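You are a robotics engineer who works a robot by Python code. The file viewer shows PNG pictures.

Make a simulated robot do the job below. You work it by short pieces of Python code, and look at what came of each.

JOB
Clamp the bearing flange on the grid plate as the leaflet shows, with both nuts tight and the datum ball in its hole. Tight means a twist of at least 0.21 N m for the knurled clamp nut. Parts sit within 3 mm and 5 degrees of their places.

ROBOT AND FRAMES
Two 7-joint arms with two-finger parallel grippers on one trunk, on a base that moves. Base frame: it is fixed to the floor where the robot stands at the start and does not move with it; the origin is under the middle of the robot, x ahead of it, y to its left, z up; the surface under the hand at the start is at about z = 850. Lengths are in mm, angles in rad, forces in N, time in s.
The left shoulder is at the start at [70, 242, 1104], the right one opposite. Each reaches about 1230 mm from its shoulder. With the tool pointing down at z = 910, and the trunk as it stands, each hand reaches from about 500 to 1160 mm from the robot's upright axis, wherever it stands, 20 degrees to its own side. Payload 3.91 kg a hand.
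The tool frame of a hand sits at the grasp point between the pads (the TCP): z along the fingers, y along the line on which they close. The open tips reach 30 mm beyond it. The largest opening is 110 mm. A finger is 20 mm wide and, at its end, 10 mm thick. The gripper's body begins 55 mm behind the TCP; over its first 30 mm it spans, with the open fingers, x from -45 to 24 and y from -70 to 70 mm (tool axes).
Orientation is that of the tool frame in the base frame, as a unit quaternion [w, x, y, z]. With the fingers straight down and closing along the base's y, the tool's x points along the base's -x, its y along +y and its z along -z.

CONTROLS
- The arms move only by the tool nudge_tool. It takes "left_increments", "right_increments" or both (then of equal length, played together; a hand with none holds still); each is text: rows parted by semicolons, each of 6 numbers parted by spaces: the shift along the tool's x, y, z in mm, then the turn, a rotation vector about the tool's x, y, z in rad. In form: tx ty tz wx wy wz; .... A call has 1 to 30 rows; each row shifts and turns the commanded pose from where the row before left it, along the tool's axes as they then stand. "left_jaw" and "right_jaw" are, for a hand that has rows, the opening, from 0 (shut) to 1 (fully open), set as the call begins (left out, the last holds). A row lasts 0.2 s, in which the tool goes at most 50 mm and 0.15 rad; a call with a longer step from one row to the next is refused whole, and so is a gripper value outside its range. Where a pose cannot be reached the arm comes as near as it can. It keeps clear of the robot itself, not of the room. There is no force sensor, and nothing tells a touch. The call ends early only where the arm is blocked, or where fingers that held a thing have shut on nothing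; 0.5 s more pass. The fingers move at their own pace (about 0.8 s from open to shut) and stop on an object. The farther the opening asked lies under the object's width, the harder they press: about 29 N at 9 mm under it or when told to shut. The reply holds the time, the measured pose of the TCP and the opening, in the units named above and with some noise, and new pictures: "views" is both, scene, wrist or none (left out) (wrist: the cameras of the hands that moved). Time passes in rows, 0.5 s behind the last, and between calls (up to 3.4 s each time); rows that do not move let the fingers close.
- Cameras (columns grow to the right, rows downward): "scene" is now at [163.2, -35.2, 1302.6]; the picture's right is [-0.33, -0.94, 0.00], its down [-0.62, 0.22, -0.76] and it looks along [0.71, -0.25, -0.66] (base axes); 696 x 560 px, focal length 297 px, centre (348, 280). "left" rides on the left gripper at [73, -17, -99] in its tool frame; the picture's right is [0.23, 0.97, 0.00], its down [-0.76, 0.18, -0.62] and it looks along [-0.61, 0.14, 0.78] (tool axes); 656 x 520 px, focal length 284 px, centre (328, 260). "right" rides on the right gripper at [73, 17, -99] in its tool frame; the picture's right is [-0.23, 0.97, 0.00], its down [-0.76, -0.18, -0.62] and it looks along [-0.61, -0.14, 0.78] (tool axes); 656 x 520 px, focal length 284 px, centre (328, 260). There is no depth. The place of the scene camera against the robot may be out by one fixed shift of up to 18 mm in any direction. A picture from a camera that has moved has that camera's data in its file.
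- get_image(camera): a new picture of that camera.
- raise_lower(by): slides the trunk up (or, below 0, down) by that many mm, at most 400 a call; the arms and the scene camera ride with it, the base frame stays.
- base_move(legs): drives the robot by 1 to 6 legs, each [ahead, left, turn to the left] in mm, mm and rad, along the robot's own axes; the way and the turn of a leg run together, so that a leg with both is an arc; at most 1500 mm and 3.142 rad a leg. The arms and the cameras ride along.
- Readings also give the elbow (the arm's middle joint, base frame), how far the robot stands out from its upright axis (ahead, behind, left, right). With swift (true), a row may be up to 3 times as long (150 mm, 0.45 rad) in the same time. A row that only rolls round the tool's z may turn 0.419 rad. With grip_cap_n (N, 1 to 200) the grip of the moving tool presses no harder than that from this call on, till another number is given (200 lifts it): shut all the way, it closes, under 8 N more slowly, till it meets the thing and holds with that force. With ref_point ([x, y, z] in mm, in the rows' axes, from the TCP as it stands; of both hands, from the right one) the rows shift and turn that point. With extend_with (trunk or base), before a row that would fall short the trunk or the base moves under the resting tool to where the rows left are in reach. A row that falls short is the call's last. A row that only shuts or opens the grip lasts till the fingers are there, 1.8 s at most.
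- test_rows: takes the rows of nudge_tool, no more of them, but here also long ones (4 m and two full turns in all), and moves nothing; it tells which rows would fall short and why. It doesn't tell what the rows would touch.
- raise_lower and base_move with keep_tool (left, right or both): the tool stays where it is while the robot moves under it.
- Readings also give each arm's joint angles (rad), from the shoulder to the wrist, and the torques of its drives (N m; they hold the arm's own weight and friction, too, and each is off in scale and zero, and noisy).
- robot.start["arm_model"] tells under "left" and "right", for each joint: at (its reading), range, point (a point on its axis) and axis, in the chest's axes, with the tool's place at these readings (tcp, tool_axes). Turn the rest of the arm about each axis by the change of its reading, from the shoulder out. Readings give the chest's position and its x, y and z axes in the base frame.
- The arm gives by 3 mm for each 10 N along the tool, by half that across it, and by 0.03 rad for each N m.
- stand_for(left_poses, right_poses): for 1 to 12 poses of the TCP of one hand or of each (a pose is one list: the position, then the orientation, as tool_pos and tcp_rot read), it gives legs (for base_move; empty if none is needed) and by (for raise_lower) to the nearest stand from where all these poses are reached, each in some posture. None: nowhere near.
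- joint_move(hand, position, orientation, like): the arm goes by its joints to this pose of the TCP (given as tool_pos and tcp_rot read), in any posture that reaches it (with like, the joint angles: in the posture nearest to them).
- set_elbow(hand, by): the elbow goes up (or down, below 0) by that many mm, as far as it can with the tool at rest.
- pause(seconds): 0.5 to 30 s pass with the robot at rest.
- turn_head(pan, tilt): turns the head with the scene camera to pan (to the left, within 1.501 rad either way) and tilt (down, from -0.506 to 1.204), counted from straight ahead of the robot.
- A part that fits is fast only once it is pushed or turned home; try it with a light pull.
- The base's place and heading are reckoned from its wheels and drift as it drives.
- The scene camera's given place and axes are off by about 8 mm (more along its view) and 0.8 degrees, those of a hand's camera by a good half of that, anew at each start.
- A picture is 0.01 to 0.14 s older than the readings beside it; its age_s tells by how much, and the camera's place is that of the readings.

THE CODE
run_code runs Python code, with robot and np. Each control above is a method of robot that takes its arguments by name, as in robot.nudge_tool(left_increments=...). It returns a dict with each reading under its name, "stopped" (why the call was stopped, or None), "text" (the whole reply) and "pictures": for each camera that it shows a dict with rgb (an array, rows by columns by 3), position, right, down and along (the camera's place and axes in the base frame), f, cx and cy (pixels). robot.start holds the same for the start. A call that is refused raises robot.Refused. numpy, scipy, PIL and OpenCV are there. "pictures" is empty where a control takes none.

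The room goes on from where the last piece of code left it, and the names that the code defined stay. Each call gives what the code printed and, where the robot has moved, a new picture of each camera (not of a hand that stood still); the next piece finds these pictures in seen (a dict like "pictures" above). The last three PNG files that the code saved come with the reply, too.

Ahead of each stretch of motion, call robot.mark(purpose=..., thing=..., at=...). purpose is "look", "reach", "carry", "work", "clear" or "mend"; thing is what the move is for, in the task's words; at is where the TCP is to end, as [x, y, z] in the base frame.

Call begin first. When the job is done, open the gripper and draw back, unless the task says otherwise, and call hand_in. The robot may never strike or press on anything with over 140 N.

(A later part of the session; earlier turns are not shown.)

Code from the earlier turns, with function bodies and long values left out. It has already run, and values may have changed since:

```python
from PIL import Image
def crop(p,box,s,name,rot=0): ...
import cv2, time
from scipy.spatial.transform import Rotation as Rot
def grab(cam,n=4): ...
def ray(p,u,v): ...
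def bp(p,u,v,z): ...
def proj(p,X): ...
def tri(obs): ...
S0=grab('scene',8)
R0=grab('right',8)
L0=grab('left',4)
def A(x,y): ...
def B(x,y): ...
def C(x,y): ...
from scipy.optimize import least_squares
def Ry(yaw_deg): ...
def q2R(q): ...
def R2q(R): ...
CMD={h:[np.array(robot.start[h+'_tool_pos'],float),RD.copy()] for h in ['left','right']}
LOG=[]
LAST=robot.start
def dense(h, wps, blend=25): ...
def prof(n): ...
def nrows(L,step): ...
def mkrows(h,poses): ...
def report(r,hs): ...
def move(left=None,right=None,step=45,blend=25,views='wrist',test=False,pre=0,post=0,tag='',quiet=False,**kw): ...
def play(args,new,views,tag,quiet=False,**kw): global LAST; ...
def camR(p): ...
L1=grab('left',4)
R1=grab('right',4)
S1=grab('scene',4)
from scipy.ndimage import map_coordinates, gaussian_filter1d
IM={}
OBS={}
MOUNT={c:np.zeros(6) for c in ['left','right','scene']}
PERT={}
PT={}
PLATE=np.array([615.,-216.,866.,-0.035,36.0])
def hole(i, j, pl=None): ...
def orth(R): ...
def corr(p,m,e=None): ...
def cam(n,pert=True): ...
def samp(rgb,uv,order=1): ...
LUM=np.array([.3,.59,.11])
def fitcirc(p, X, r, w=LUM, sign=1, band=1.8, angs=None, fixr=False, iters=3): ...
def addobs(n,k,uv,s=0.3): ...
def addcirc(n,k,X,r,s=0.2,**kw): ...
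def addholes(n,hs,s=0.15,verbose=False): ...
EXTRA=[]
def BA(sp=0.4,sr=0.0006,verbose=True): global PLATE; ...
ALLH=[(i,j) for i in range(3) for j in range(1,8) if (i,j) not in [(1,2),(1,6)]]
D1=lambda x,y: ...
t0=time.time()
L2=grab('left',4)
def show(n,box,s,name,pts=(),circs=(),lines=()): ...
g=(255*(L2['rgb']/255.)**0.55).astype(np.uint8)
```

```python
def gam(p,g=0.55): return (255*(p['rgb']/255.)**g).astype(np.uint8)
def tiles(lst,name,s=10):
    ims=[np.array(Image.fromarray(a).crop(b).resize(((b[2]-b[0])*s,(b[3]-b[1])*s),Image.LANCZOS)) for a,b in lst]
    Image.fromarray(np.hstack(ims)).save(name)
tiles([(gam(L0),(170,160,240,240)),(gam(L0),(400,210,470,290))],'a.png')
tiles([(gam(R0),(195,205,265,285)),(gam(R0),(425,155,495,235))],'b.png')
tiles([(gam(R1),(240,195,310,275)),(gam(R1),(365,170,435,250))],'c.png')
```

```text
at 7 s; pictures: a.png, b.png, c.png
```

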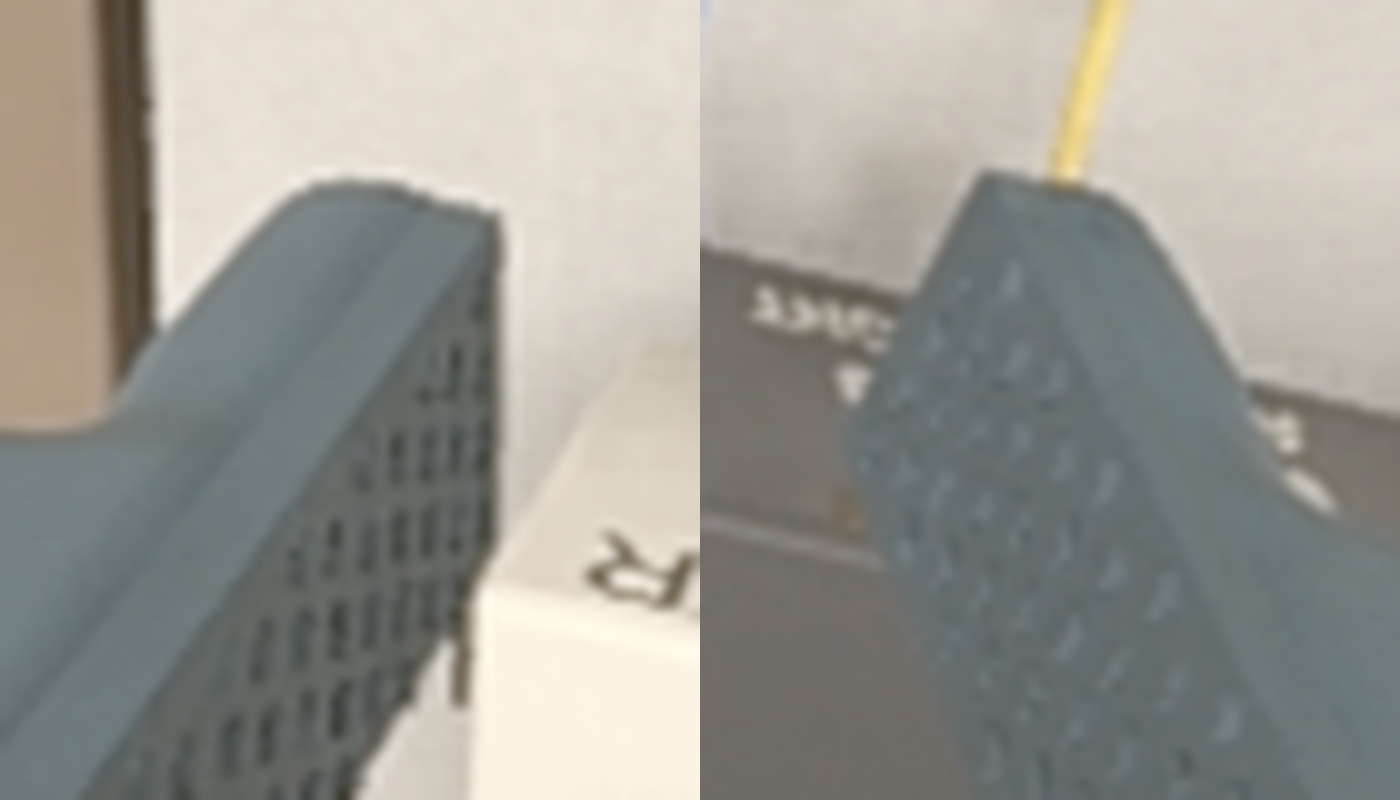

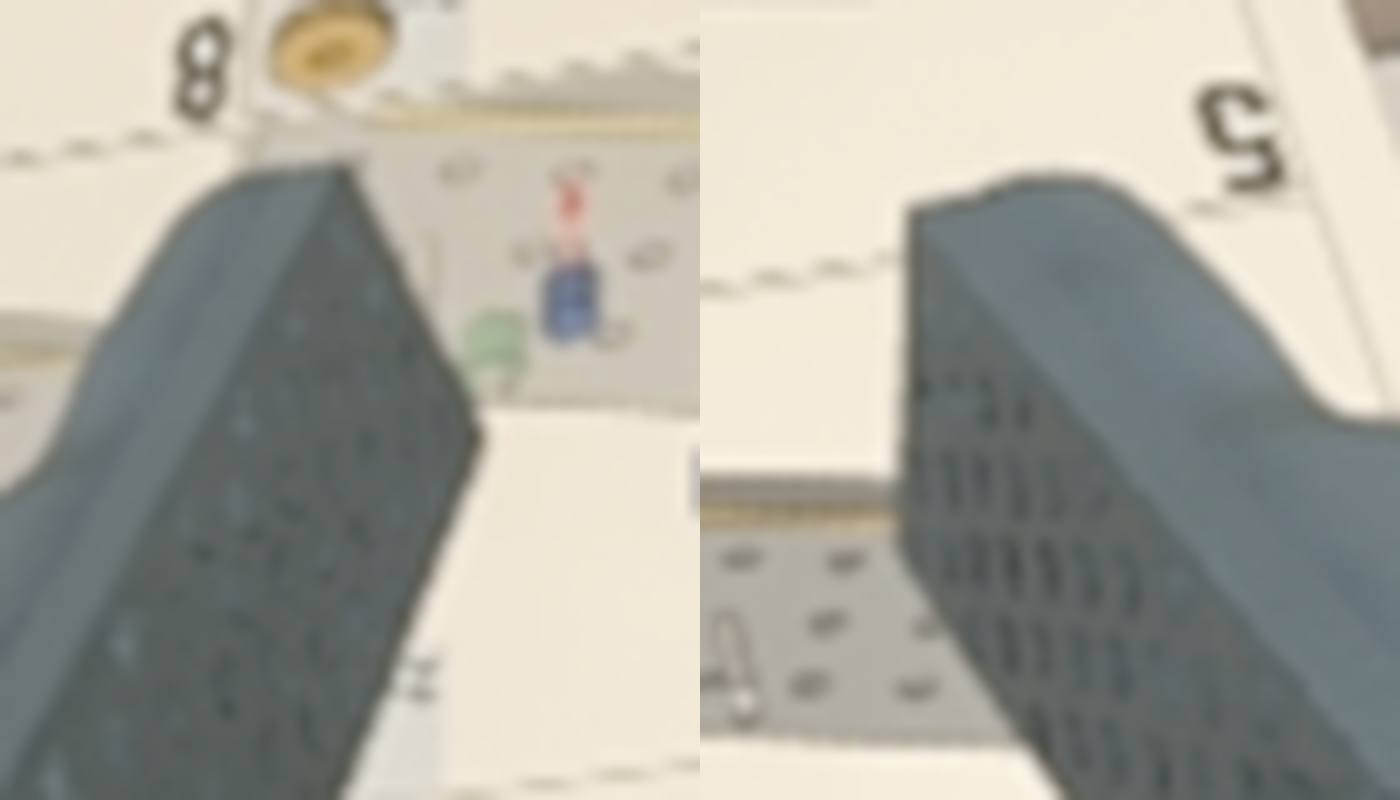

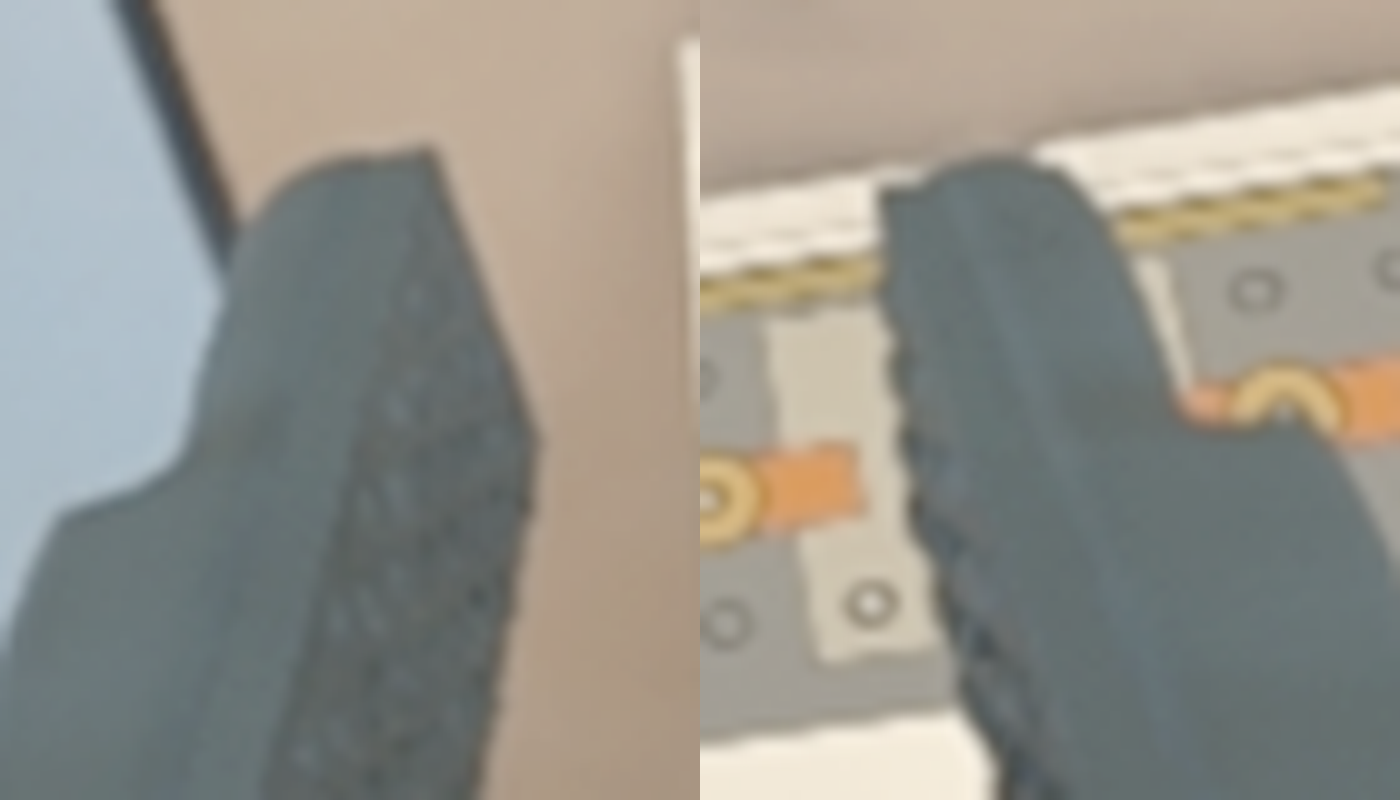

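```python
def nominal(h):
    sg=1 if h=='left' else -1; az=np.radians(13.1)*sg; pit=np.radians(38.5)
    right=np.array([np.sin(az),np.cos(az),0]);out=np.array([np.cos(az),-np.sin(az),0])
    along=-out*np.sin(pit)+np.array([0,0,np.cos(pit)]);down=np.cross(along,right)
    return dict(position=np.array([73.1,-17.0*sg,-99.4]),right=right,down=down,along=along,f=284.5,cx=328.,cy=260.)
NOM={h:nominal(h) for h in ['left','right']}
print(NOM['left'])
def toolpose(n,pert=True):
    h,p=IM[n];p=corr(p,np.zeros(6),PERT.get(n) if pert else None)
    R=camR(p)@camR(NOM[h]).T
    return p['position']-R@NOM[h]['position'],R
FING={'left':[(110,1,-1,170+50.2,160+21.2),(110,-1,-1,170+49.7,160+55.3),(110,1,1,400+28.4,210+17.0),(110,-1,1,400+13.6,210+43.3),
  (36.3,1,-1,230+446/7,130+470/7),(36.3,1,1,230+943/7,130+582/7),(36.3,-1,1,230+870/7,130+780/7)],
 'right':[(110.2,1,-1,195+34.6,205+16.0),(110.2,-1,-1,195+48.8,205+43.2),(110.2,1,1,425+20.8,155+20.8),(110.2,-1,1,425+19.8,155+54.8),
  (49.8,1,-1,240+43.3,195+14.5),(49.8,-1,-1,240+54.3,195+43.8),(49.8,1,1,365+17.6,170+19.2)]}
def fres(h,m,w,d,z):
    p=corr(NOM[h],m);F=np.array(FING[h])
    X=np.stack([F[:,1]*w/2,F[:,2]*(F[:,0]/2+d),z+0*F[:,0]],1)
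    return proj(p,X)-F[:,3:]
for h in FING:
    s=least_squares(lambda x:np.r_[fres(h,x[:6],x[6],x[7],30).ravel()/0.25,(x[3:6]-MOUNT[h][3:])/0.004],np.r_[np.zeros(6),20,0])
    print(h,s.x*[1,1,1,1e3,1e3,1e3,1,1],fres(h,s.x[:6],s.x[6],s.x[7],30).ravel(), corr(NOM[h],s.x[:6])['position'])
for n,l in [('L0',0),('L1',1),('L2',2)]:
    p,R=toolpose(n,False);print(n,p,LOG[l]['r']['left_tool_pos'],LOG[l]['cmd']['left'][0],1e3*Rot.from_matrix(R@LOG[l]['cmd']['left'][1].T).as_rotvec())
BLUE=np.array([-1,0,1.])
for n in ['L1','L2']:
    for k in ['blueL','blueR']: addcirc(n,k,PT[k],10,w=BLUE,sign=-1)
for n,k in [('L1','gL'),('L1','gR'),('L2','gR'),('L1','rL'),('L1','rR'),('L2','rL')]: addcirc(n,k,PT[k],3.7,w=np.array([0,0,1.]),sign=-1,band=1.5,s=0.3)
addobs('L2','gL',C(857.5,224),0.4);addobs('L2','rR',(230+1279/7,130+754/7),0.4)
addobs('L2','tFL',C(1462,219),.5);addobs('L2','tNR',C(461,482),.5);addobs('L2','tFR',C(1135,642),.6);addobs('L2','s1a',C(1010,696),.4);addobs('L2','s1b',C(1107,685),.4);addobs('L2','ball',C(1282.5,549.5),.5)
BA()
```

```text
{'position': array([ 73.1, -17. , -99.4]), 'right': array([0.23, 0.97, 0.  ]), 'down': array([-0.76,  0.18, -0.62]), 'along': array([-0.61,  0.14,  0.78]), 'f': 284.5, 'cx': 328.0, 'cy': 260.0}
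left [ 0.54 -0.65 -7.03 -1.1   5.41 -5.58 19.3   1.03] [-0.16  0.24  0.19 -0.49 -0.13 -0.36  0.13  0.34 -0.04  0.28  0.04 -0.29 -0.01  0.3 ] [  77.98  -17.58 -104.5 ]
right [-3.43  1.94 -1.71  1.87 -2.86 -4.81 18.64  0.78] [ 0.09 -0.13 -0.04  0.18 -0.02  0.04  0.07 -0.01  0.16  0.17 -0.2  -0.08 -0.08 -0.17] [  73.43   13.56 -101.94]
L0 [ 789.75  343.78 1122.18] [789.7, 343.9, 1122.1] [ 789.7  343.9 1122.1] [-0.77  1.43  0.73]
L1 [ 633.08   85.46 1041.87] [634.0, 85.1, 1042.0] [ 635.   85. 1040.] [ 0.31  0.34 -0.78]
L2 [624.08  27.54 941.19] [623.3, 26.6, 941.9] [625.  26. 940.] [2.11 3.35 1.5 ]
  L1 blueL [570.74  87.97 879.26] r 8.99 e 0.07 in 1.00
  L1 blueR [568.39  27.63 880.41] r 8.95 e 0.08 in 1.00
  L2 blueL [570.81  87.93 879.26] r 9.04 e 0.07 in 1.00
  L2 blueR [568.75  27.27 880.41] r 8.92 e 0.07 in 1.00
  L1 gL [626.29  86.08 890.08] r 3.96 e 0.07 in 1.00
  L1 gR [623.76  25.72 890.39] r 3.98 e 0.15 in 1.00
  L2 gR [624.39  25.45 890.39] r 3.95 e 0.07 in 1.00
  L1 rL [682.69  83.31 897.73] r 3.88 e 0.22 in 0.94
  L1 rR [678.62  23.88 899.28] r 4.63 e 0.44 in 0.83
  L2 rL [682.69  84.02 897.73] r 4.80 e 0.21 in 0.88
left [ 2.04 -1.73 -1.92 -0.12  2.21 -5.73] +- [1.06 1.85 2.1  2.58 2.45 2.31]
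right [-4.16  0.92  0.8   3.14 -3.65 -2.52] +- [1.85 2.13 2.27 2.66 2.24 2.12]
scene [-3.55 -1.92  8.96 -4.67  1.21  6.86] +- [2.29 3.02 2.16 3.51 3.29 2.11]
plate [ 619.54 -215.35  861.77   -2.15   36.14] +- [1.21 1.28 2.63 0.14 0.1 ]
   ball [729.72  51.81 915.87] +- [1.26 1.14 2.64]
   blueL [570.92  87.55 880.07] +- [1.   1.02 2.7 ]
   blueR [568.68  27.08 880.69] +- [1.   1.05 2.69]
   gL [626.12  85.83 891.  ] +- [1.04 1.07 2.82]
   gR [624.06  25.32 890.8 ] +- [1.03 1.13 2.75]
   rL [682.15  83.51 898.37] +- [1.26 1.12 2.9 ]
   rR [678.75  23.44 900.3 ] +- [1.19 1.21 2.8 ]
   s1a [733.43 -55.56 853.16] +- [1.26 1.19 2.7 ]
   s1b [766.07 -41.02 853.64] +- [1.32 1.21 2.71]
   tFL [763.83 115.62 860.39] +- [1.79 1.21 3.05]
   tFR [758.01 -14.26 861.9 ] +- [1.34 1.2  2.73]
   tNL [542.3  124.14 862.14] +- [1.05 1.05 2.82]
   tNR [537.32  -6.35 861.8 ] +- [1.04 1.12 2.73]
L1 19 rms 0.24 max 0.73 rL [ 0.    0.05  0.09 -0.12  0.03  0.48]
L2 12 rms 0.20 max 0.45 rR [-0.02 -0.01 -0.09  0.07 -0.07 -0.41]
R0 7 rms 0.26 max 0.46 tFR [-0.02 -0.21  0.12 -0.16  0.03 -0.09]
R1 12 rms 0.16 max 0.28 ('h', 0, 6) [ 0.03  0.16 -0.12  0.13  0.01  0.09]
S0 30 rms 0.15 max 0.41 tNR [ 0.01  0.   -0.    0.01  0.01 -0.01]
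at 7 s; pictures: none, as the robot has not moved
```

```python
import inspect
AUX={'_f':np.array([19.,0.9,30.])}
def BA(sp=0.3,sr=0.0005,verbose=True,only=None):
    global PLATE
    names=sorted({k for n,k in OBS if not isinstance(k,tuple)}|set(AUX));ims=[n for n in IM if any(m==n for m,k in OBS)]
    for k in names:
        if k not in PT:
            if k in AUX: PT[k]=AUX[k].copy();continue
            o=[(cam(n),*OBS[(n,kk)][:2]) for n,kk in OBS if kk==k]
            PT[k]=tri(o)[0] if len(o)>1 else bp(*o[0],870)
    cams=['left','right','scene']
    x0=np.r_[np.concatenate([MOUNT[c] for c in cams]),PLATE,np.concatenate([PT[k] for k in names]),np.concatenate([PERT.get(n,np.zeros(6)) for n in ims])]
    P0=np.concatenate([PT[k] for k in names])
    by={n:[(k,np.array(v)) for (m,k),v in OBS.items() if m==n] for n in ims}
    def un(x):
        M={c:x[6*i:6*i+6] for i,c in enumerate(cams)};pl=x[18:23];o=23
        P={k:x[o+3*i:o+3*i+3] for i,k in enumerate(names)};o+=3*len(names)
        return M,pl,P,{n:x[o+6*i:o+6*i+6] for i,n in enumerate(ims)}
    def imres(n,M,pl,P,E):
        p=corr(IM[n][1],M[IM[n][0]],E[n]);X=np.array([hole(k[1],k[2],pl) if isinstance(k,tuple) else P[k] for k,v in by[n]]);V=np.array([v for k,v in by[n]])
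        return proj(p,X)-V[:,:2],V[:,2:]
    def f(x):
        M,pl,P,E=un(x);res=[]
        for n in ims:
            d,s=imres(n,M,pl,P,E);res.append((d/s).ravel());res.append(E[n]/np.r_[[sp]*3,[sr]*3])
        for c in cams: res.append(M[c]/(np.r_[[12]*3,[0.012]*3] if c=='scene' else np.r_[[3.5]*3,[0.006]*3]))
        res.append((x[23:23+len(P0)]-P0)/100)
        for g in EXTRA: res.append(np.ravel(g(M,pl,P)))
        return np.concatenate(res)
    s=least_squares(f,x0,loss='soft_l1',f_scale=2,x_scale='jac',max_nfev=15)
    M,pl,P,E=un(s.x);MOUNT.update(M);PLATE=pl.copy();PT.update(P);PERT.update(E)
    sd=un(np.sqrt(np.diag(np.linalg.inv(s.jac.T@s.jac))))
    if verbose:
        for c in cams: print(c,M[c]*[1,1,1,1e3,1e3,1e3],'+-',sd[0][c]*[1,1,1,1e3,1e3,1e3])
        print('plate',pl*[1,1,1,57.3,1],'+-',sd[1]*[1,1,1,57.3,1])
        for k in names:
            if only is None or k in only: print('  ',k,P[k],'+-',sd[2][k])
        for n in ims:
            if only is not None and n not in only: continue
            d,_=imres(n,M,pl,P,E);a=np.linalg.norm(d,axis=1);print(n,len(a),'rms %.2f max %.2f'%(np.sqrt((a**2).mean()),a.max()),by[n][a.argmax()][0],E[n]*[1,1,1,1e3,1e3,1e3])
EXTRA[:]=[lambda M,pl,P:np.r_[fres('left',M['left'],*P['_f']).ravel()/0.3,fres('right',M['right'],*P['_f']).ravel()/0.3,(P['_f'][2]-30)/0.7]]
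addobs('L1','rL',D1(946,968),.4);addobs('L1','rR',D1(699,1143),.4);addobs('L2','rL',C(1131,323),.5)
BA()
GREEN=np.array([-1,1,0.]);RED=np.array([1,-1.3,0.])
p=cam('L2')
# base circles (side that faces the camera)
def facing(p,X,half=80,n=30,away=False):
    a=np.arctan2(*(p['position']-X)[1::-1])+(np.pi if away else 0);return a+np.radians(np.linspace(-half,half,n))
for k,rad in [('gR',9),('rR',9),('rL',9),('blueR',9)]:
    X=np.r_[PT[k][:2],PLATE[2]]
    print(k,PT[k],fitcirc(p,X,rad,w=LUM,sign=1,angs=facing(p,X)),fitcirc(p,X,rad,w=LUM,sign=1,angs=facing(p,X),fixr=True)[0])
print(fitcirc(p,np.r_[PT['gL'][:2],PT['blueL'][2]],8.5,w=np.array([1,0,0.])))
print(toolpose('L2'))
```

```text
left [ 0.39 -0.76 -5.99 -0.58  6.27 -6.53] +- [0.29 0.54 0.68 2.07 1.7  1.18]
right [-3.61  1.94 -1.82  2.55 -1.99 -3.61] +- [0.23 0.51 0.68 1.8  1.33 0.87]
scene [-2.8  -3.87  5.98 -4.88 -0.87  6.12] +- [1.91 2.31 0.97 3.42 2.82 1.45]
plate [ 618.85 -214.46  864.99   -2.04   36.12] +- [0.41 0.32 0.9  0.06 0.04]
   _f [18.86  0.85 30.22] +- [0.13 0.12 0.69]
   ball [728.68  52.91 919.13] +- [0.61 0.4  0.95]
   blueL [569.35  88.42 884.1 ] +- [0.32 0.35 1.11]
   blueR [567.26  27.99 884.44] +- [0.32 0.45 1.1 ]
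   gL [624.41  86.85 894.94] +- [0.36 0.38 1.41]
   gR [622.58  26.29 894.43] +- [0.34 0.55 1.23]
   rL [680.76  84.34 902.  ] +- [0.79 0.43 1.61]
   rR [677.38  24.41 903.84] +- [0.64 0.64 1.33]
   s1a [732.52 -54.54 856.59] +- [0.54 0.44 0.99]
   s1b [765.19 -39.9  857.11] +- [0.59 0.44 1.  ]
   tFL [762.48 117.06 864.02] +- [1.35 0.44 1.77]
   tFR [757.09 -13.15 865.31] +- [0.67 0.49 1.08]
   tNL [540.67 124.85 865.92] +- [0.41 0.42 1.36]
   tNR [536.07  -5.56 865.37] +- [0.42 0.56 1.18]
S0 30 rms 0.16 max 0.42 tNR [ 0.    0.   -0.    0.01  0.   -0.01]
R0 7 rms 0.37 max 0.68 ball [-0.15 -0.14  0.17 -0.09  0.17 -0.14]
R1 12 rms 0.16 max 0.28 ('h', 0, 6) [ 0.22  0.16  0.01  0.16 -0.17 -0.  ]
L1 19 rms 0.24 max 0.68 rR [ 0.11  0.36  0.08  0.11 -0.06  0.28]
L2 12 rms 0.23 max 0.46 rL [-0.18 -0.39 -0.28 -0.1   0.11 -0.22]
gR [622.58  26.29 894.43] (array([622.8 ,  25.94, 864.99]), np.float64(9.03199958873974), np.float64(0.07288695929982358), np.float64(0.9666666666666667)) [622.78  25.99 864.99]
rR [677.38  24.41 903.84] (array([678.15,  24.07, 864.99]), np.float64(8.84651740971238), np.float64(0.07855846435538627), np.float64(1.0)) [678.29  23.93 864.99]
rL [680.76  84.34 902.  ] (array([680.41,  84.53, 864.99]), np.float64(8.998276725888948), np.float64(0.06851590985954426), np.float64(1.0)) [680.42  84.53 864.99]
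blueR [567.26  27.99 884.44] (array([567.25,  27.94, 864.99]), np.float64(8.959810857592014), np.float64(0.07475113928643262), np.float64(1.0)) [567.23  27.89 864.99]
(array([624.98,  86.27, 884.1 ]), np.float64(8.744991154542083), np.float64(0.14535033605552705), np.float64(1.0))
(array([623.87,  27.13, 940.92]), array([[-0.,  1., -0.],
       [ 1.,  0.,  0.],
       [ 0., -0., -1.]]))
at 7 s; pictures: none, as the robot has not moved
```

```python
CNT={'left':2,'right':1,'scene':1}
def snap(h,n=3):
    CNT[h]+=1;name=h[0].upper()+str(CNT[h]);IM[name]=(h,grab(h,n))
    if h!='scene':
        p,R=toolpose(name,False);ERR[h]=p-CMD[h][0];RERR[h]=Rot.from_matrix(R@CMD[h][1].T).as_rotvec();CUR[h]=name
        print(name,'tool',p,'err',ERR[h],'rot',1e3*RERR[h])
    return name
ERR={};RERR={};CUR={}
ERR['left']=toolpose('L2')[0]-CMD['left'][0]
r=move(left=[(np.array([622.7,26.1,899])-ERR['left'],-90)],step=20,left_jaw=0.28,tag='down green1',views=None)
n=snap('left')
show(n,(230,110,430,290),6,'a.png',pts=[PT['gR']],circs=[([622.8,26.0,865],9)])
```

```text
# 3 down green1
t 7.9 left pos [623.1  25.3 898.7] err [-0.73  0.33  0.62] rot err mrad [2.83 2.83 0.  ] open 31.2 stopped None
   q [1.466, 0.606, -1.473, 2.096, 1.511, -1.648, -0.087] tau [44.26, 0.81, 16.14, -0.05, -0.24, -0.25, 0.0] elbow [535.3, 520.1, 1060.8] chest [8.0, -2.8, 1103.2]
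L3 tool [621.57  25.24 899.95] err [-2.26  0.28  1.87] rot [2.43 4.4  0.16]
at 8 s; pictures: scene, left, a.png
```

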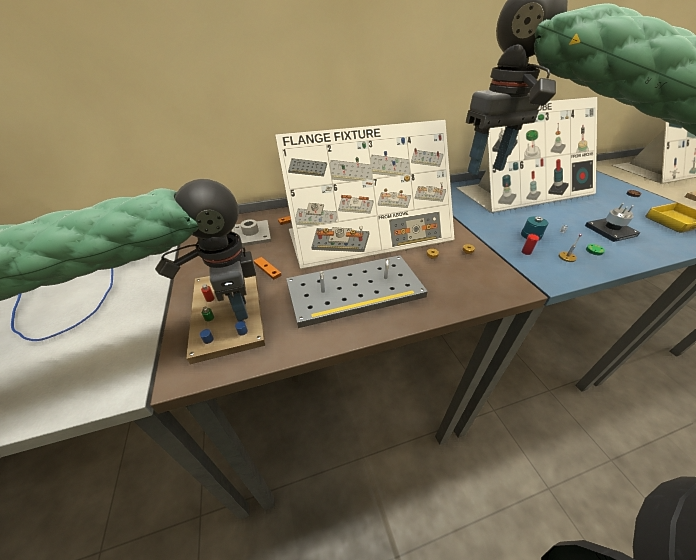

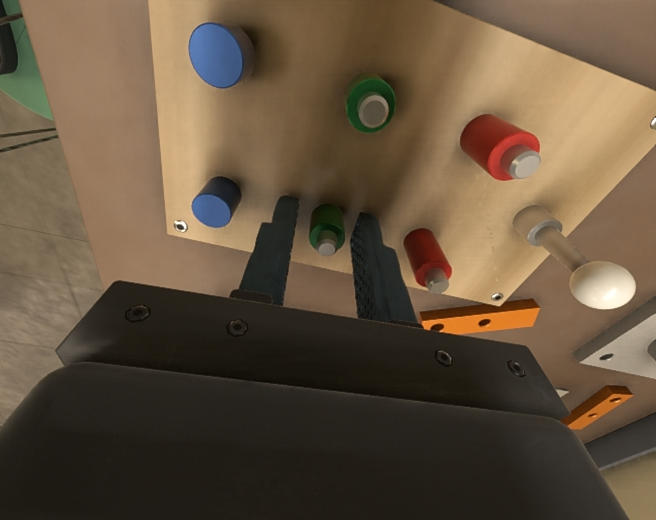

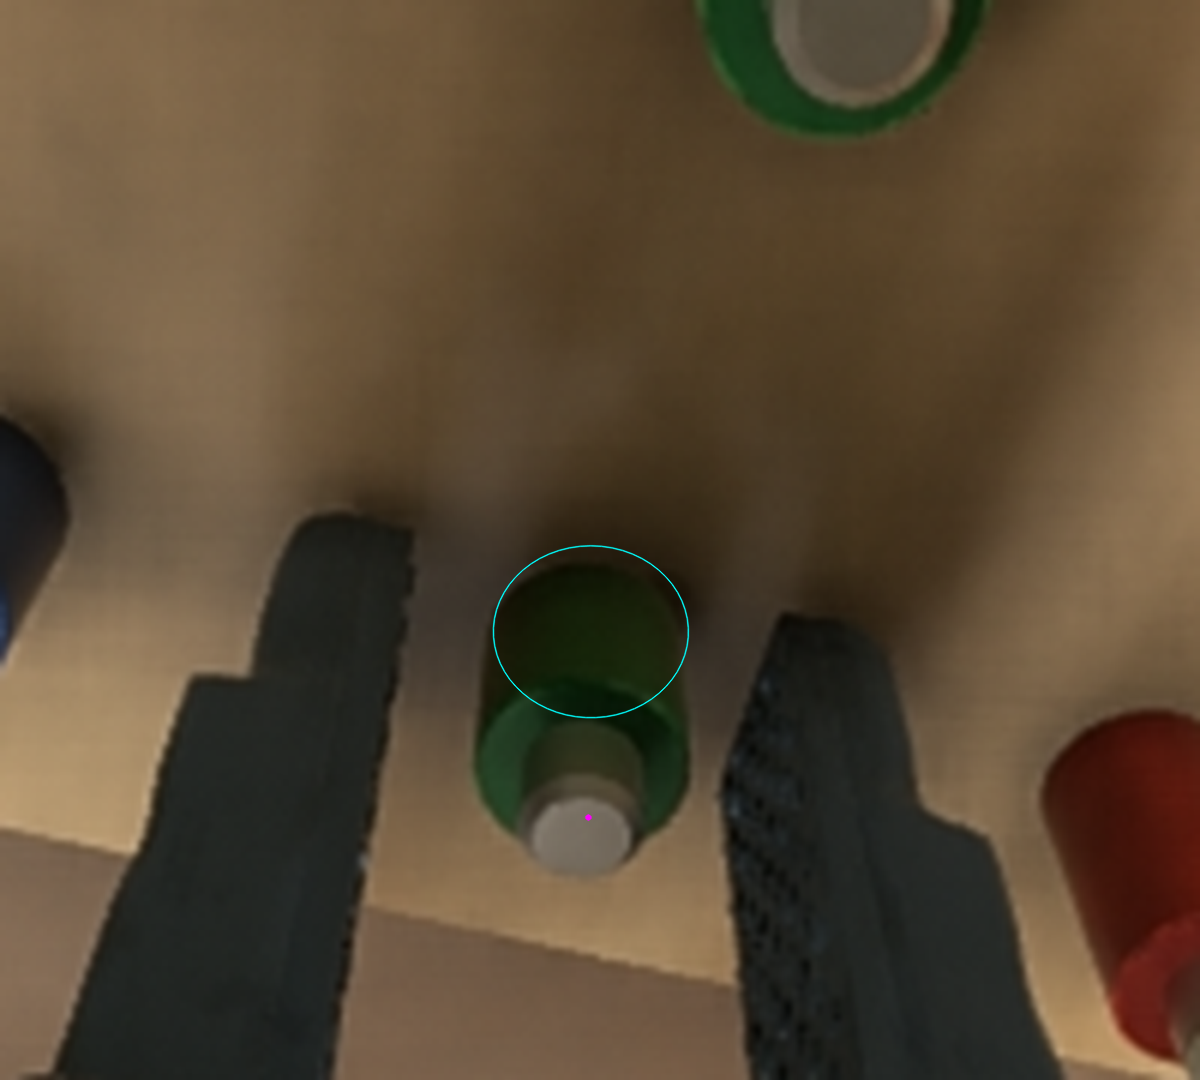

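```python
RAW={}
def fuse(n,r):
    h,p=IM[n];p=RAW.setdefault(n,p);IM[n]=(h,p)
    t,R=toolpose(n,False);t2=np.array(r[h+'_tool_pos']);R2=q2R(r[h+'_tcp_rot'])
    tm=(t+t2)/2;Rm=Rot.from_rotvec(0.5*Rot.from_matrix(R2@R.T).as_rotvec()).as_matrix()@R
    q=dict(p);N=NOM[h];q.update(position=tm+Rm@N['position'],right=Rm@N['right'],down=Rm@N['down'],along=Rm@N['along']);IM[n]=(h,q)
for n,l in [('L0',0),('R0',0),('L1',1),('R1',1),('L2',2),('L3',3)]: fuse(n,LOG[l]['r'])
def snap(h,n=3,r=None):
    CNT[h]+=1;name=h[0].upper()+str(CNT[h]);IM[name]=(h,grab(h,n))
    if h!='scene':
        fuse(name,LAST if r is None else r);CUR[h]=name;upd(h)
    return name
def upd(h):
    name=CUR[h];p,R=toolpose(name);ERR[h]=p-CMD[h][0];RERR[h]=Rot.from_matrix(R@CMD[h][1].T).as_rotvec()
    print(name,'tool',p,'err',ERR[h],'rot',1e3*RERR[h]);return p,R
crop(gam(IM['L3'][1],0.7),(150,10,410,270),5,'a.png')
crop(gam(IM['L3'][1],0.7),(396,90,656,350),5,'b.png')
tiles([(gam(L2,.8),(190,180,220,210)),(gam(L2,.8),(455,245,485,275)),(gam(L2,.8),(570,88,600,118)),(gam(L2,.8),(456,119,486,149)),(gam(L2,.8),(342,78,372,108))],'c.png')
```

```text
at 8 s; pictures: a.png, b.png, c.png
```

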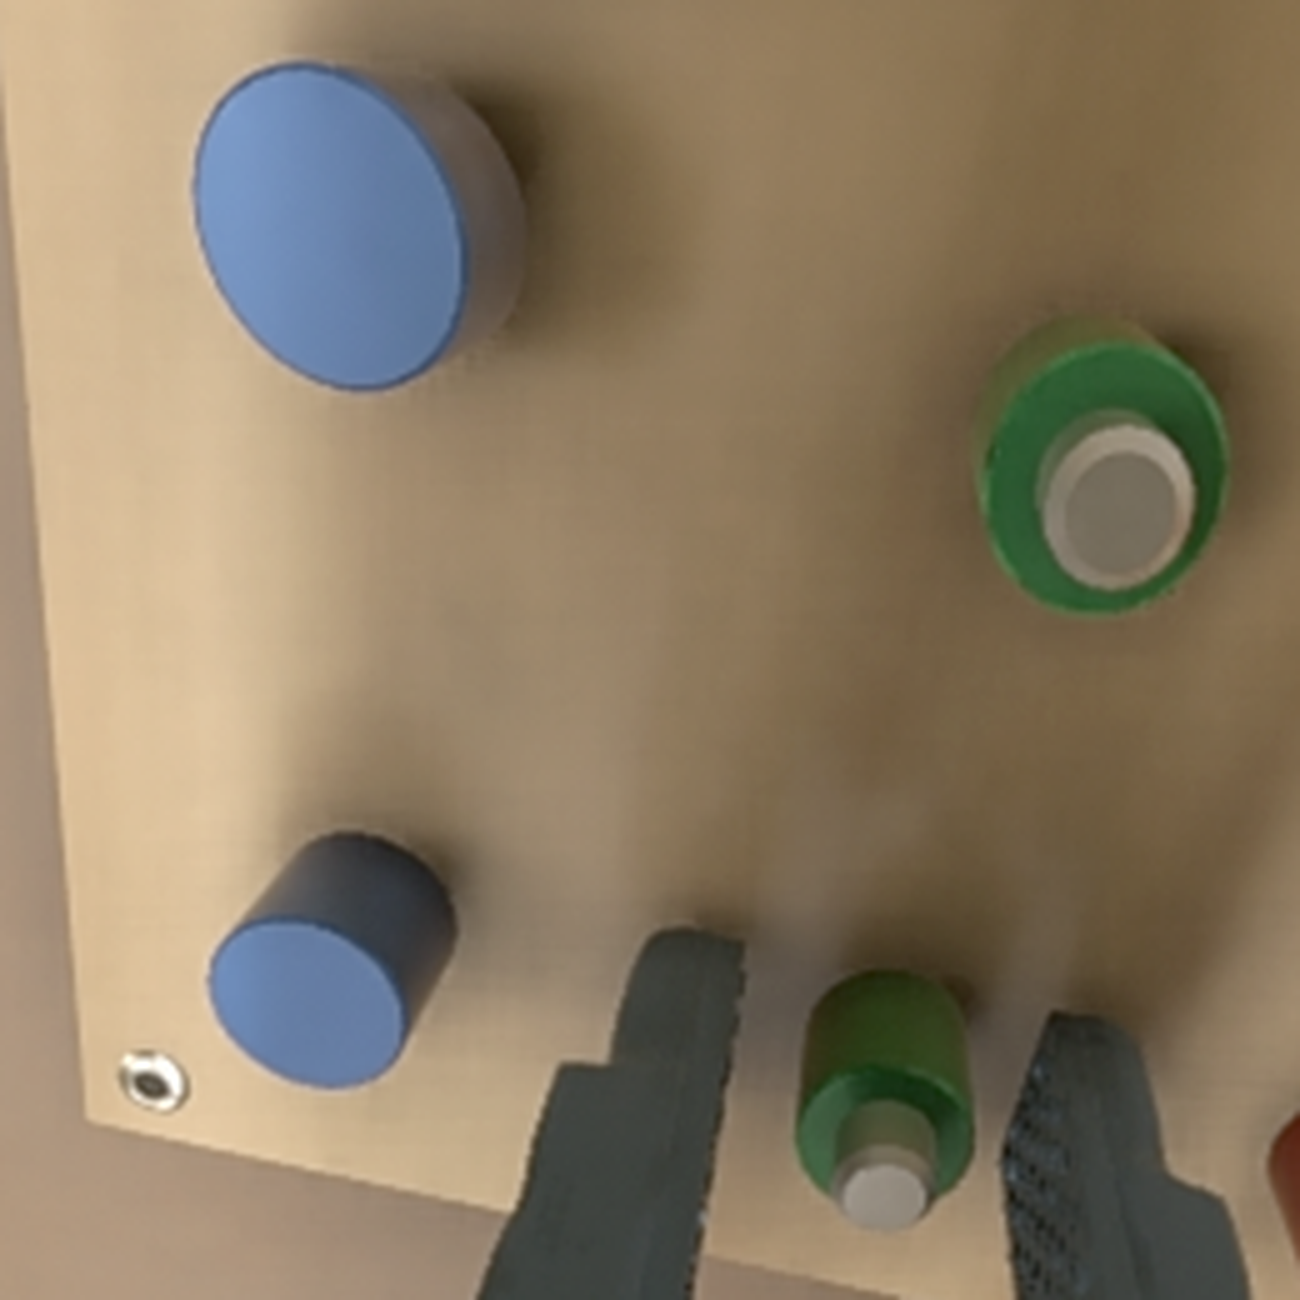

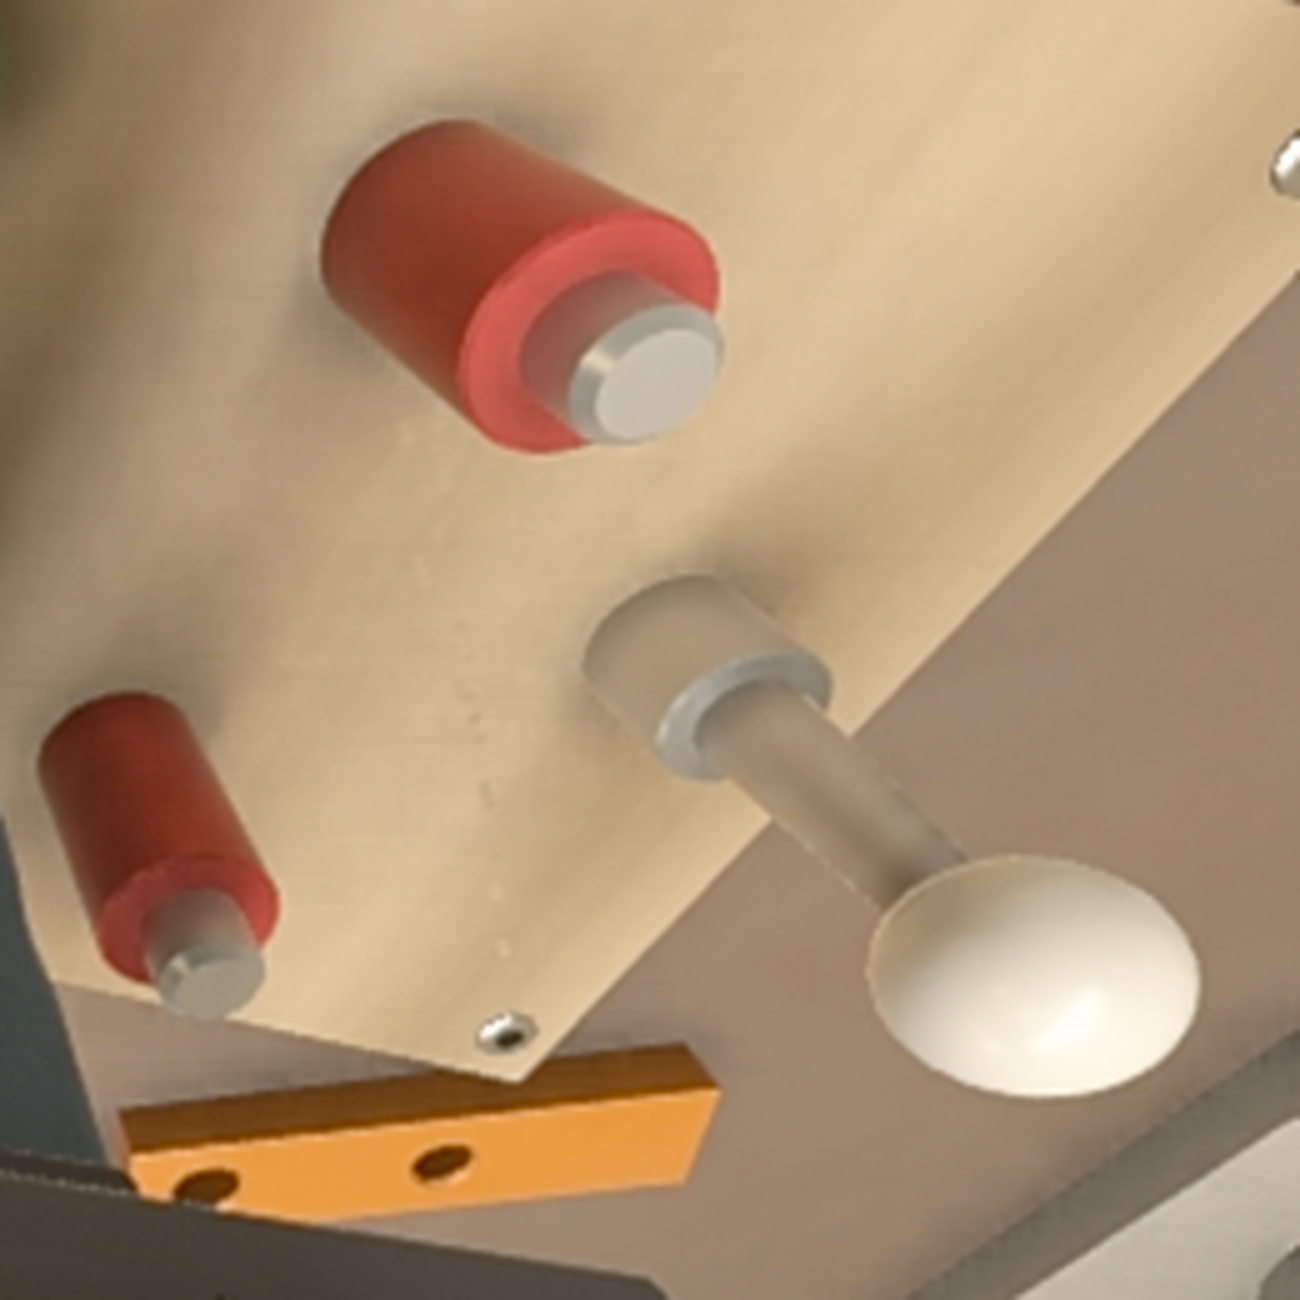

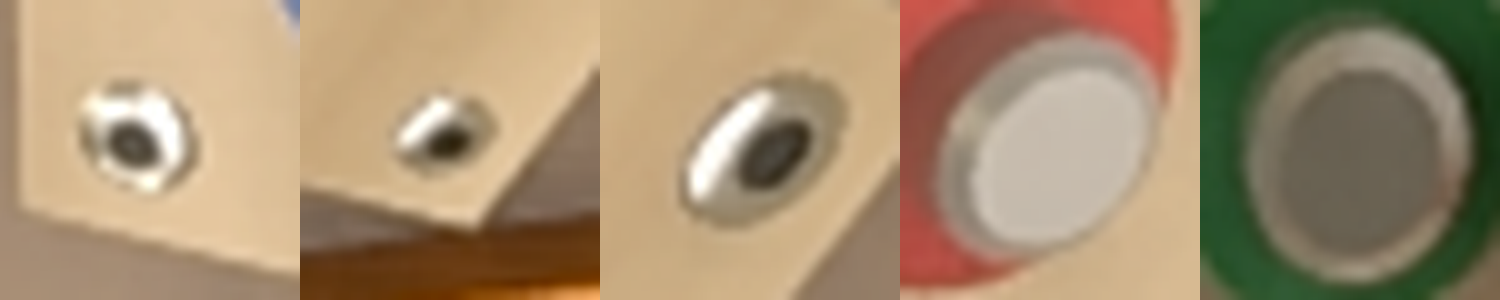

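```python
Ea=lambda x,y:(150+x/5,10+y/5);Eb=lambda x,y:(396+x/5,90+y/5)
for k,uv in dict(gL=Ea(1123,514),gR=Ea(883,1197),rL=Eb(654,386),rR=Eb(215,988),tNR=Ea(87,1118),tFR=Eb(523,1083),s1b=Eb(441,1163),s1a=Eb(206,1188),ball=Eb(1031,976),sNR=Ea(149,1083),sFR=Eb(511,1036)).items(): addobs('L3',k,uv,0.35)
for k,uv in dict(sNR=(190+13.2,180+14.5),sFR=(455+14.9,245+14.2),sFL=(570+17.3,88+15.5),rL=(456+16.0,119+15.8),gL=(342+15.9,78+16.2),tNR=(191.9,200.6),tFR=(455+17.9,245+23.1)).items(): addobs('L2',k,uv,0.25)
for k,uv in dict(sNR=D1(115,641),sFR=D1(816,1313),sFL=D1(1222,1058)).items(): addobs('L1',k,uv,0.35)
BA(0.55,0.0008,verbose=False)
for k in ['blueL','blueR']: addcirc('L3',k,PT[k],9,w=BLUE,sign=-1,s=0.15)
BA(0.55,0.0008)
CUR['left']='L3';upd('left')
for n,l in [('L1',1),('L2',2),('L3',3)]:
    p,R=toolpose(n);print(n,p,'tcp-read err',LOG[l]['r']['left_tool_pos']-p,'cmd err',p-LOG[l]['cmd']['left'][0])
```

```text
L3 blueL [569.5   88.   885.28] r 8.95 e 0.07 in 1.00
  L3 blueR [567.39  27.73 885.68] r 8.81 e 0.07 in 1.00
left [ 0.33 -0.95 -6.18 -1.88  6.62 -6.36] +- [0.31 0.56 0.69 2.23 1.82 1.25]
right [-3.7   2.22 -1.89  4.33 -1.52 -3.75] +- [0.26 0.53 0.68 2.08 1.55 1.01]
scene [-3.   -4.79  6.58 -4.73 -1.06  6.18] +- [2.01 2.31 1.13 3.41 2.95 1.65]
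plate [ 618.93 -214.09  866.43   -2.04   36.02] +- [0.45 0.39 0.94 0.07 0.04]
   _f [18.88  0.88 30.23] +- [0.13 0.12 0.69]
   ball [728.29  52.74 920.39] +- [0.62 0.42 0.93]
   blueL [569.61  88.04 885.45] +- [0.38 0.4  1.08]
   blueR [567.52  27.94 885.93] +- [0.37 0.47 1.04]
   gL [624.72  86.24 896.02] +- [0.4  0.41 1.33]
   gR [622.55  26.06 895.42] +- [0.37 0.55 1.14]
   rL [680.34  83.96 904.66] +- [0.64 0.41 1.2 ]
   rR [676.89  24.69 906.04] +- [0.62 0.65 1.17]
   s1a [732.15 -54.53 858.26] +- [0.54 0.48 1.  ]
   s1b [764.72 -39.95 858.61] +- [0.6  0.47 1.01]
   sFL [752.84 108.63 867.86] +- [1.71 0.45 2.24]
   sFR [749.18  -5.69 867.23] +- [1.2  0.94 1.58]
   sNR [543.82   0.95 866.12] +- [0.51 0.74 1.41]
   tFL [762.11 116.47 865.31] +- [1.38 0.49 1.8 ]
   tFR [756.54 -13.44 867.16] +- [0.64 0.5  1.03]
   tNL [541.07 124.35 867.24] +- [0.46 0.47 1.37]
   tNR [536.31  -5.66 866.15] +- [0.45 0.55 1.13]
S0 30 rms 0.24 max 0.65 tNR [ 0.02  0.   -0.    0.03  0.01 -0.01]
R0 7 rms 0.24 max 0.47 tFR [-0.46 -0.13  0.31 -0.01  0.4  -0.17]
R1 12 rms 0.15 max 0.32 ('h', 0, 5) [ 0.61  0.27  0.2   0.24 -0.32 -0.14]
L1 22 rms 0.29 max 0.95 rL [-0.09  0.18  0.24  0.16  0.02 -0.16]
L2 15 rms 0.18 max 0.33 tFL [ 0.22 -0.5  -0.15  0.04  0.01 -0.05]
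L3 13 rms 0.23 max 0.42 rL [-0.26  0.15 -0.69 -0.22  0.11  0.28]
L3 tool [622.08  25.4  898.65] err [-1.75  0.44  0.56] rot [2.41 3.72 0.36]
L1 [ 633.44   85.47 1042.17] tcp-read err [ 0.56 -0.37 -0.17] cmd err [-1.56  0.47  2.17]
L2 [623.91  26.57 941.4 ] tcp-read err [-0.61  0.03  0.5 ] cmd err [-1.09  0.57  1.4 ]
L3 [622.08  25.4  898.65] tcp-read err [ 1.02 -0.1   0.05] cmd err [-1.75  0.44  0.56]
at 8 s; pictures: none, as the robot has not moved
```

```python
r=move(left=[(CMD['left'][0]+[0.5,0.6,0.5],None)],post=2,left_jaw=0.0,tag='grip green1',views=None)
n=snap('left')
show(n,(230,110,430,290),6,'a.png',pts=[PT['gR']],circs=[(np.r_[PT['gR'][:2],866.4],9)])
print(tri([(cam('R1'),430+745/6,463/6),(cam('S0'),*B(763,211))]),hole(1,6),hole(0,3),hole(2,5))
```

```text
# 4 grip green1
t 9.1 left pos [623.5  25.8 899.2] err [-0.83  0.23  0.62] rot err mrad [ 2.83 -2.83  0.  ] open 16.8 stopped None
   q [1.466, 0.607, -1.473, 2.098, 1.504, -1.646, -0.087] tau [44.82, 0.88, 17.0, 0.36, -0.27, -0.18, 0.1] elbow [534.2, 519.3, 1058.3] chest [7.9, -2.8, 1103.2]
L4 tool [622.85  25.58 898.97] err [-1.49  0.02  0.39] rot [ 2.25 -3.33  0.08]
(array([ 616.05, -285.23,  918.36]), [array([-0.7, -0.8]), array([-0.3, -0.3])]) [ 616.36 -286.1   866.43] [ 584.22 -176.81  866.43] [ 653.65 -251.38  866.43]
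at 9 s; pictures: scene, left, a.png
```

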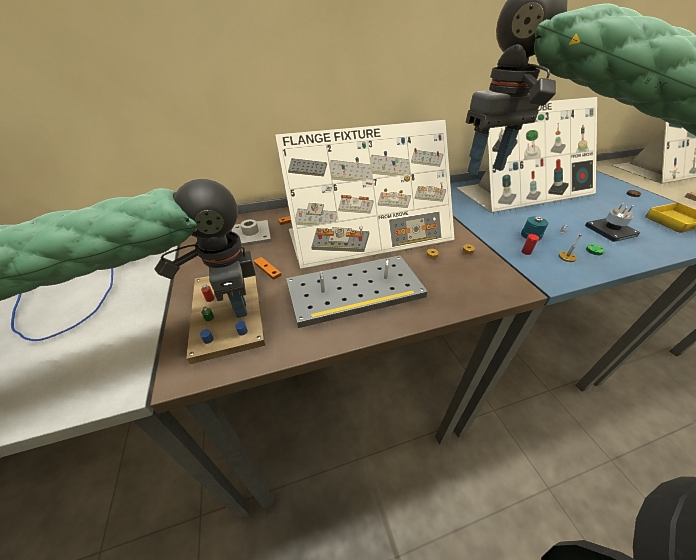

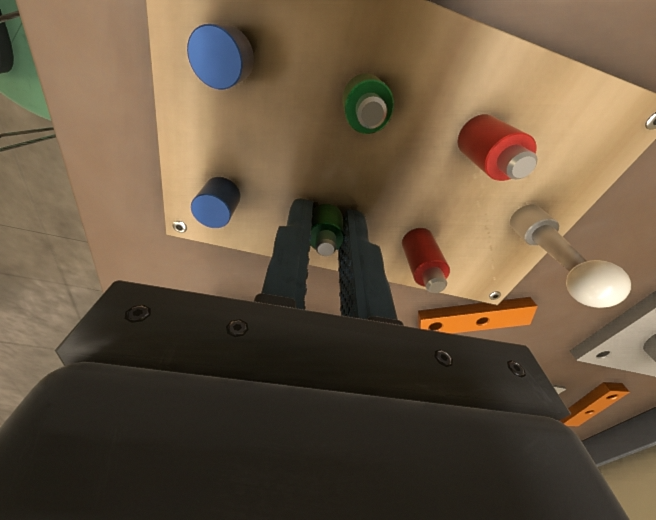

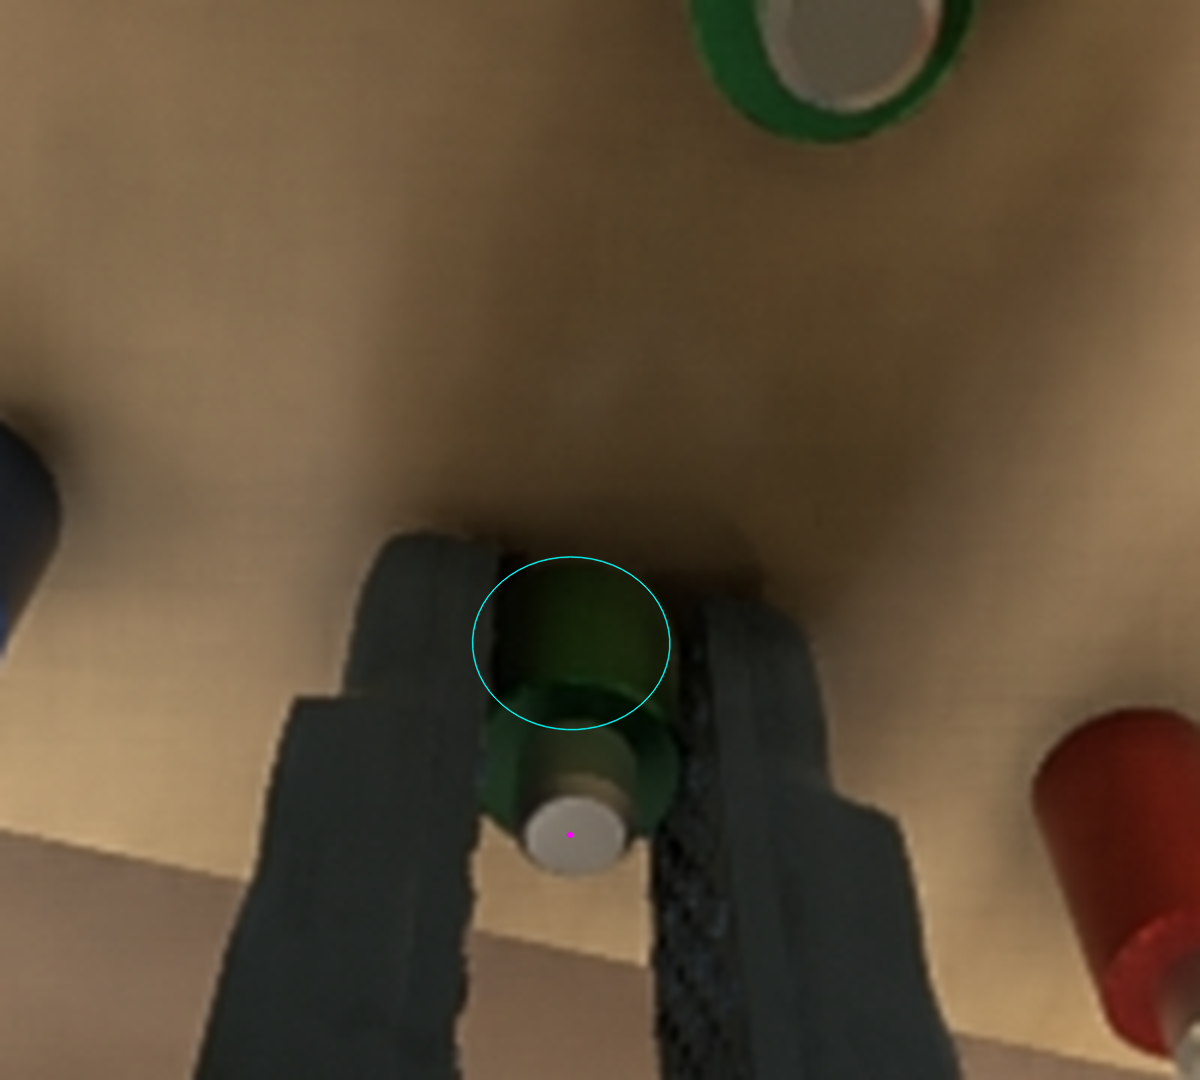

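```python
def rect(p,X,half,res=0.2):
    g=np.arange(-half,half+1e-6,res);G=np.asarray(X)+np.stack([*np.meshgrid(g,g),np.zeros((len(g),len(g)))],-1)
    uv=(proj(p,G)-0.5).astype(np.float32)
    return cv2.remap(p['rgb'],uv[...,0],uv[...,1],cv2.INTER_CUBIC,borderMode=cv2.BORDER_REPLICATE).astype(np.float32)
def track(n,ref,ks,half=5,search=4,s=0.3,thr=0.8):
    p,q=cam(n),cam(ref);out=[]
    for k in ks:
        if (ref,k) not in OBS: continue
        X=bp(q,*OBS[(ref,k)][:2],PT[k][2]);uv=proj(p,X)
        if not(5<uv[0]<651 and 5<uv[1]<400): continue
        m=cv2.matchTemplate(rect(p,X,half+search,0.1),rect(q,X,half,0.1),cv2.TM_CCOEFF_NORMED)
        _,v,_,l=cv2.minMaxLoc(m);d=np.array(l)*0.1-search
        if v>thr: addobs(n,k,proj(p,X+np.r_[d,0]),s)
        out.append('%s(%.1f,%.1f|%.2f)'%(k,*d,v))
    print(n,' '.join(out))
def pnp(n,sp=0.55,sr=0.0008):
    o=[(hole(k[1],k[2]) if isinstance(k,tuple) else PT[k],v) for (m,k),v in OBS.items() if m==n and (isinstance(k,tuple) or k in PT)]
    X=np.array([a for a,b in o]);V=np.array([b for a,b in o]);h=IM[n][0]
    g=lambda e:proj(corr(IM[n][1],MOUNT[h],e),X)-V[:,:2]
    s=least_squares(lambda e:np.r_[(g(e)/V[:,2:]).ravel(),e/np.r_[[sp]*3,[sr]*3]],np.zeros(6),loss='soft_l1',f_scale=2,x_scale=[1,1,1,.002,.002,.002])
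    PERT[n]=s.x;print(n,'pnp',len(o),'rms %.2f'%np.sqrt((g(s.x)**2).sum(1).mean()),s.x*[1,1,1,1e3,1e3,1e3])
    if CUR.get(h)==n: return upd(h)
def tcam(n):  # camera in the tool frame
    h=IM[n][0];q=corr(NOM[h],MOUNT[h]);q['rgb']=IM[n][1]['rgb'];return q
track('L4','L3',['gL','rL','rR','tNR','sNR','sFR','s1b'])
for k in ['blueL','blueR']: addcirc('L4',k,PT[k],9,w=BLUE,sign=-1,s=0.15)
p,R=pnp('L4')
print('pin base in tool',R.T@(np.r_[PT['gR'][:2],866.4]-p),'tip',R.T@(PT['gR']-p))
zt=(R.T@(PT['gR']-p))[2]
print(fitcirc(tcam('L4'),[0,0,zt],3.9,w=np.array([0,0,1.]),sign=-1,band=1.2))
robot.mark(purpose='carry',thing='first green locating pin',at=[584,-177,899])
c=CMD['left'][0];H=hole(0,3)
r=move(left=[(c+[0,0,60],None),([H[0]+1,H[1]+25,962],None),([H[0]+1.3,H[1]-0.3,924],None)],step=32,blend=28,tag='over 0,3',views=None)
n=snap('left')
print(fitcirc(tcam(n),[0,0,zt],3.9,w=np.array([0,0,1.]),sign=-1,band=1.2))
show(n,(150,20,560,330),3.6,'a.png',circs=[(hole(*h),5.2) for h in ALLH])
Rr=grab('right',3);Ss=grab('scene',3)
crop(Ss,(280,230,440,340),8,'b.png')
```

```text
L4 gL(0.4,-0.3|0.98) rL(0.3,-0.3|0.99) rR(0.2,-0.1|0.97) tNR(0.5,0.0|0.99) sNR(0.5,0.0|0.98) sFR(0.0,-0.1|0.98) s1b(-0.1,0.1|0.98)
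  L4 blueL [570.03  87.71 885.45] r 8.90 e 0.07 in 1.00
  L4 blueR [568.    27.8  885.93] r 8.76 e 0.07 in 1.00
L4 pnp 9 rms 0.30 [-0.41  0.45  0.15 -1.02 -0.07  0.19]
L4 tool [622.45  25.93 899.2 ] err [-1.88  0.37  0.62] rot [ 1.23 -3.41  0.27]
pin base in tool [ 0.09 -0.01 32.8 ] tip [0.12 0.08 3.78]
(array([0.36, 0.11, 3.78]), np.float64(3.7294275272732484), np.float64(0.14055838285314315), np.float64(1.0))
# 5 over 0,3
t 11.8 left pos [ 583.1 -176.9  924.7] err [-2.42  0.21  0.7 ] rot err mrad [ 2.83 -2.83  0.  ] open 16.8 stopped None
   q [1.527, 0.222, -1.489, 1.934, 1.543, -1.653, 0.138] tau [47.6, -0.02, 17.56, -0.94, -0.27, -0.11, 0.11] elbow [606.2, 327.9, 1081.1] chest [8.6, -5.5, 1101.8]
L5 tool [ 582.97 -177.26  925.24] err [-2.55 -0.15  1.24] rot [ 2.69 -3.51  0.84]
(array([-0.59,  0.14,  3.78]), np.float64(4.236801622446525), np.float64(0.4213965521966334), np.float64(0.6458333333333334))
at 12 s; pictures: scene, left, a.png, b.png
```

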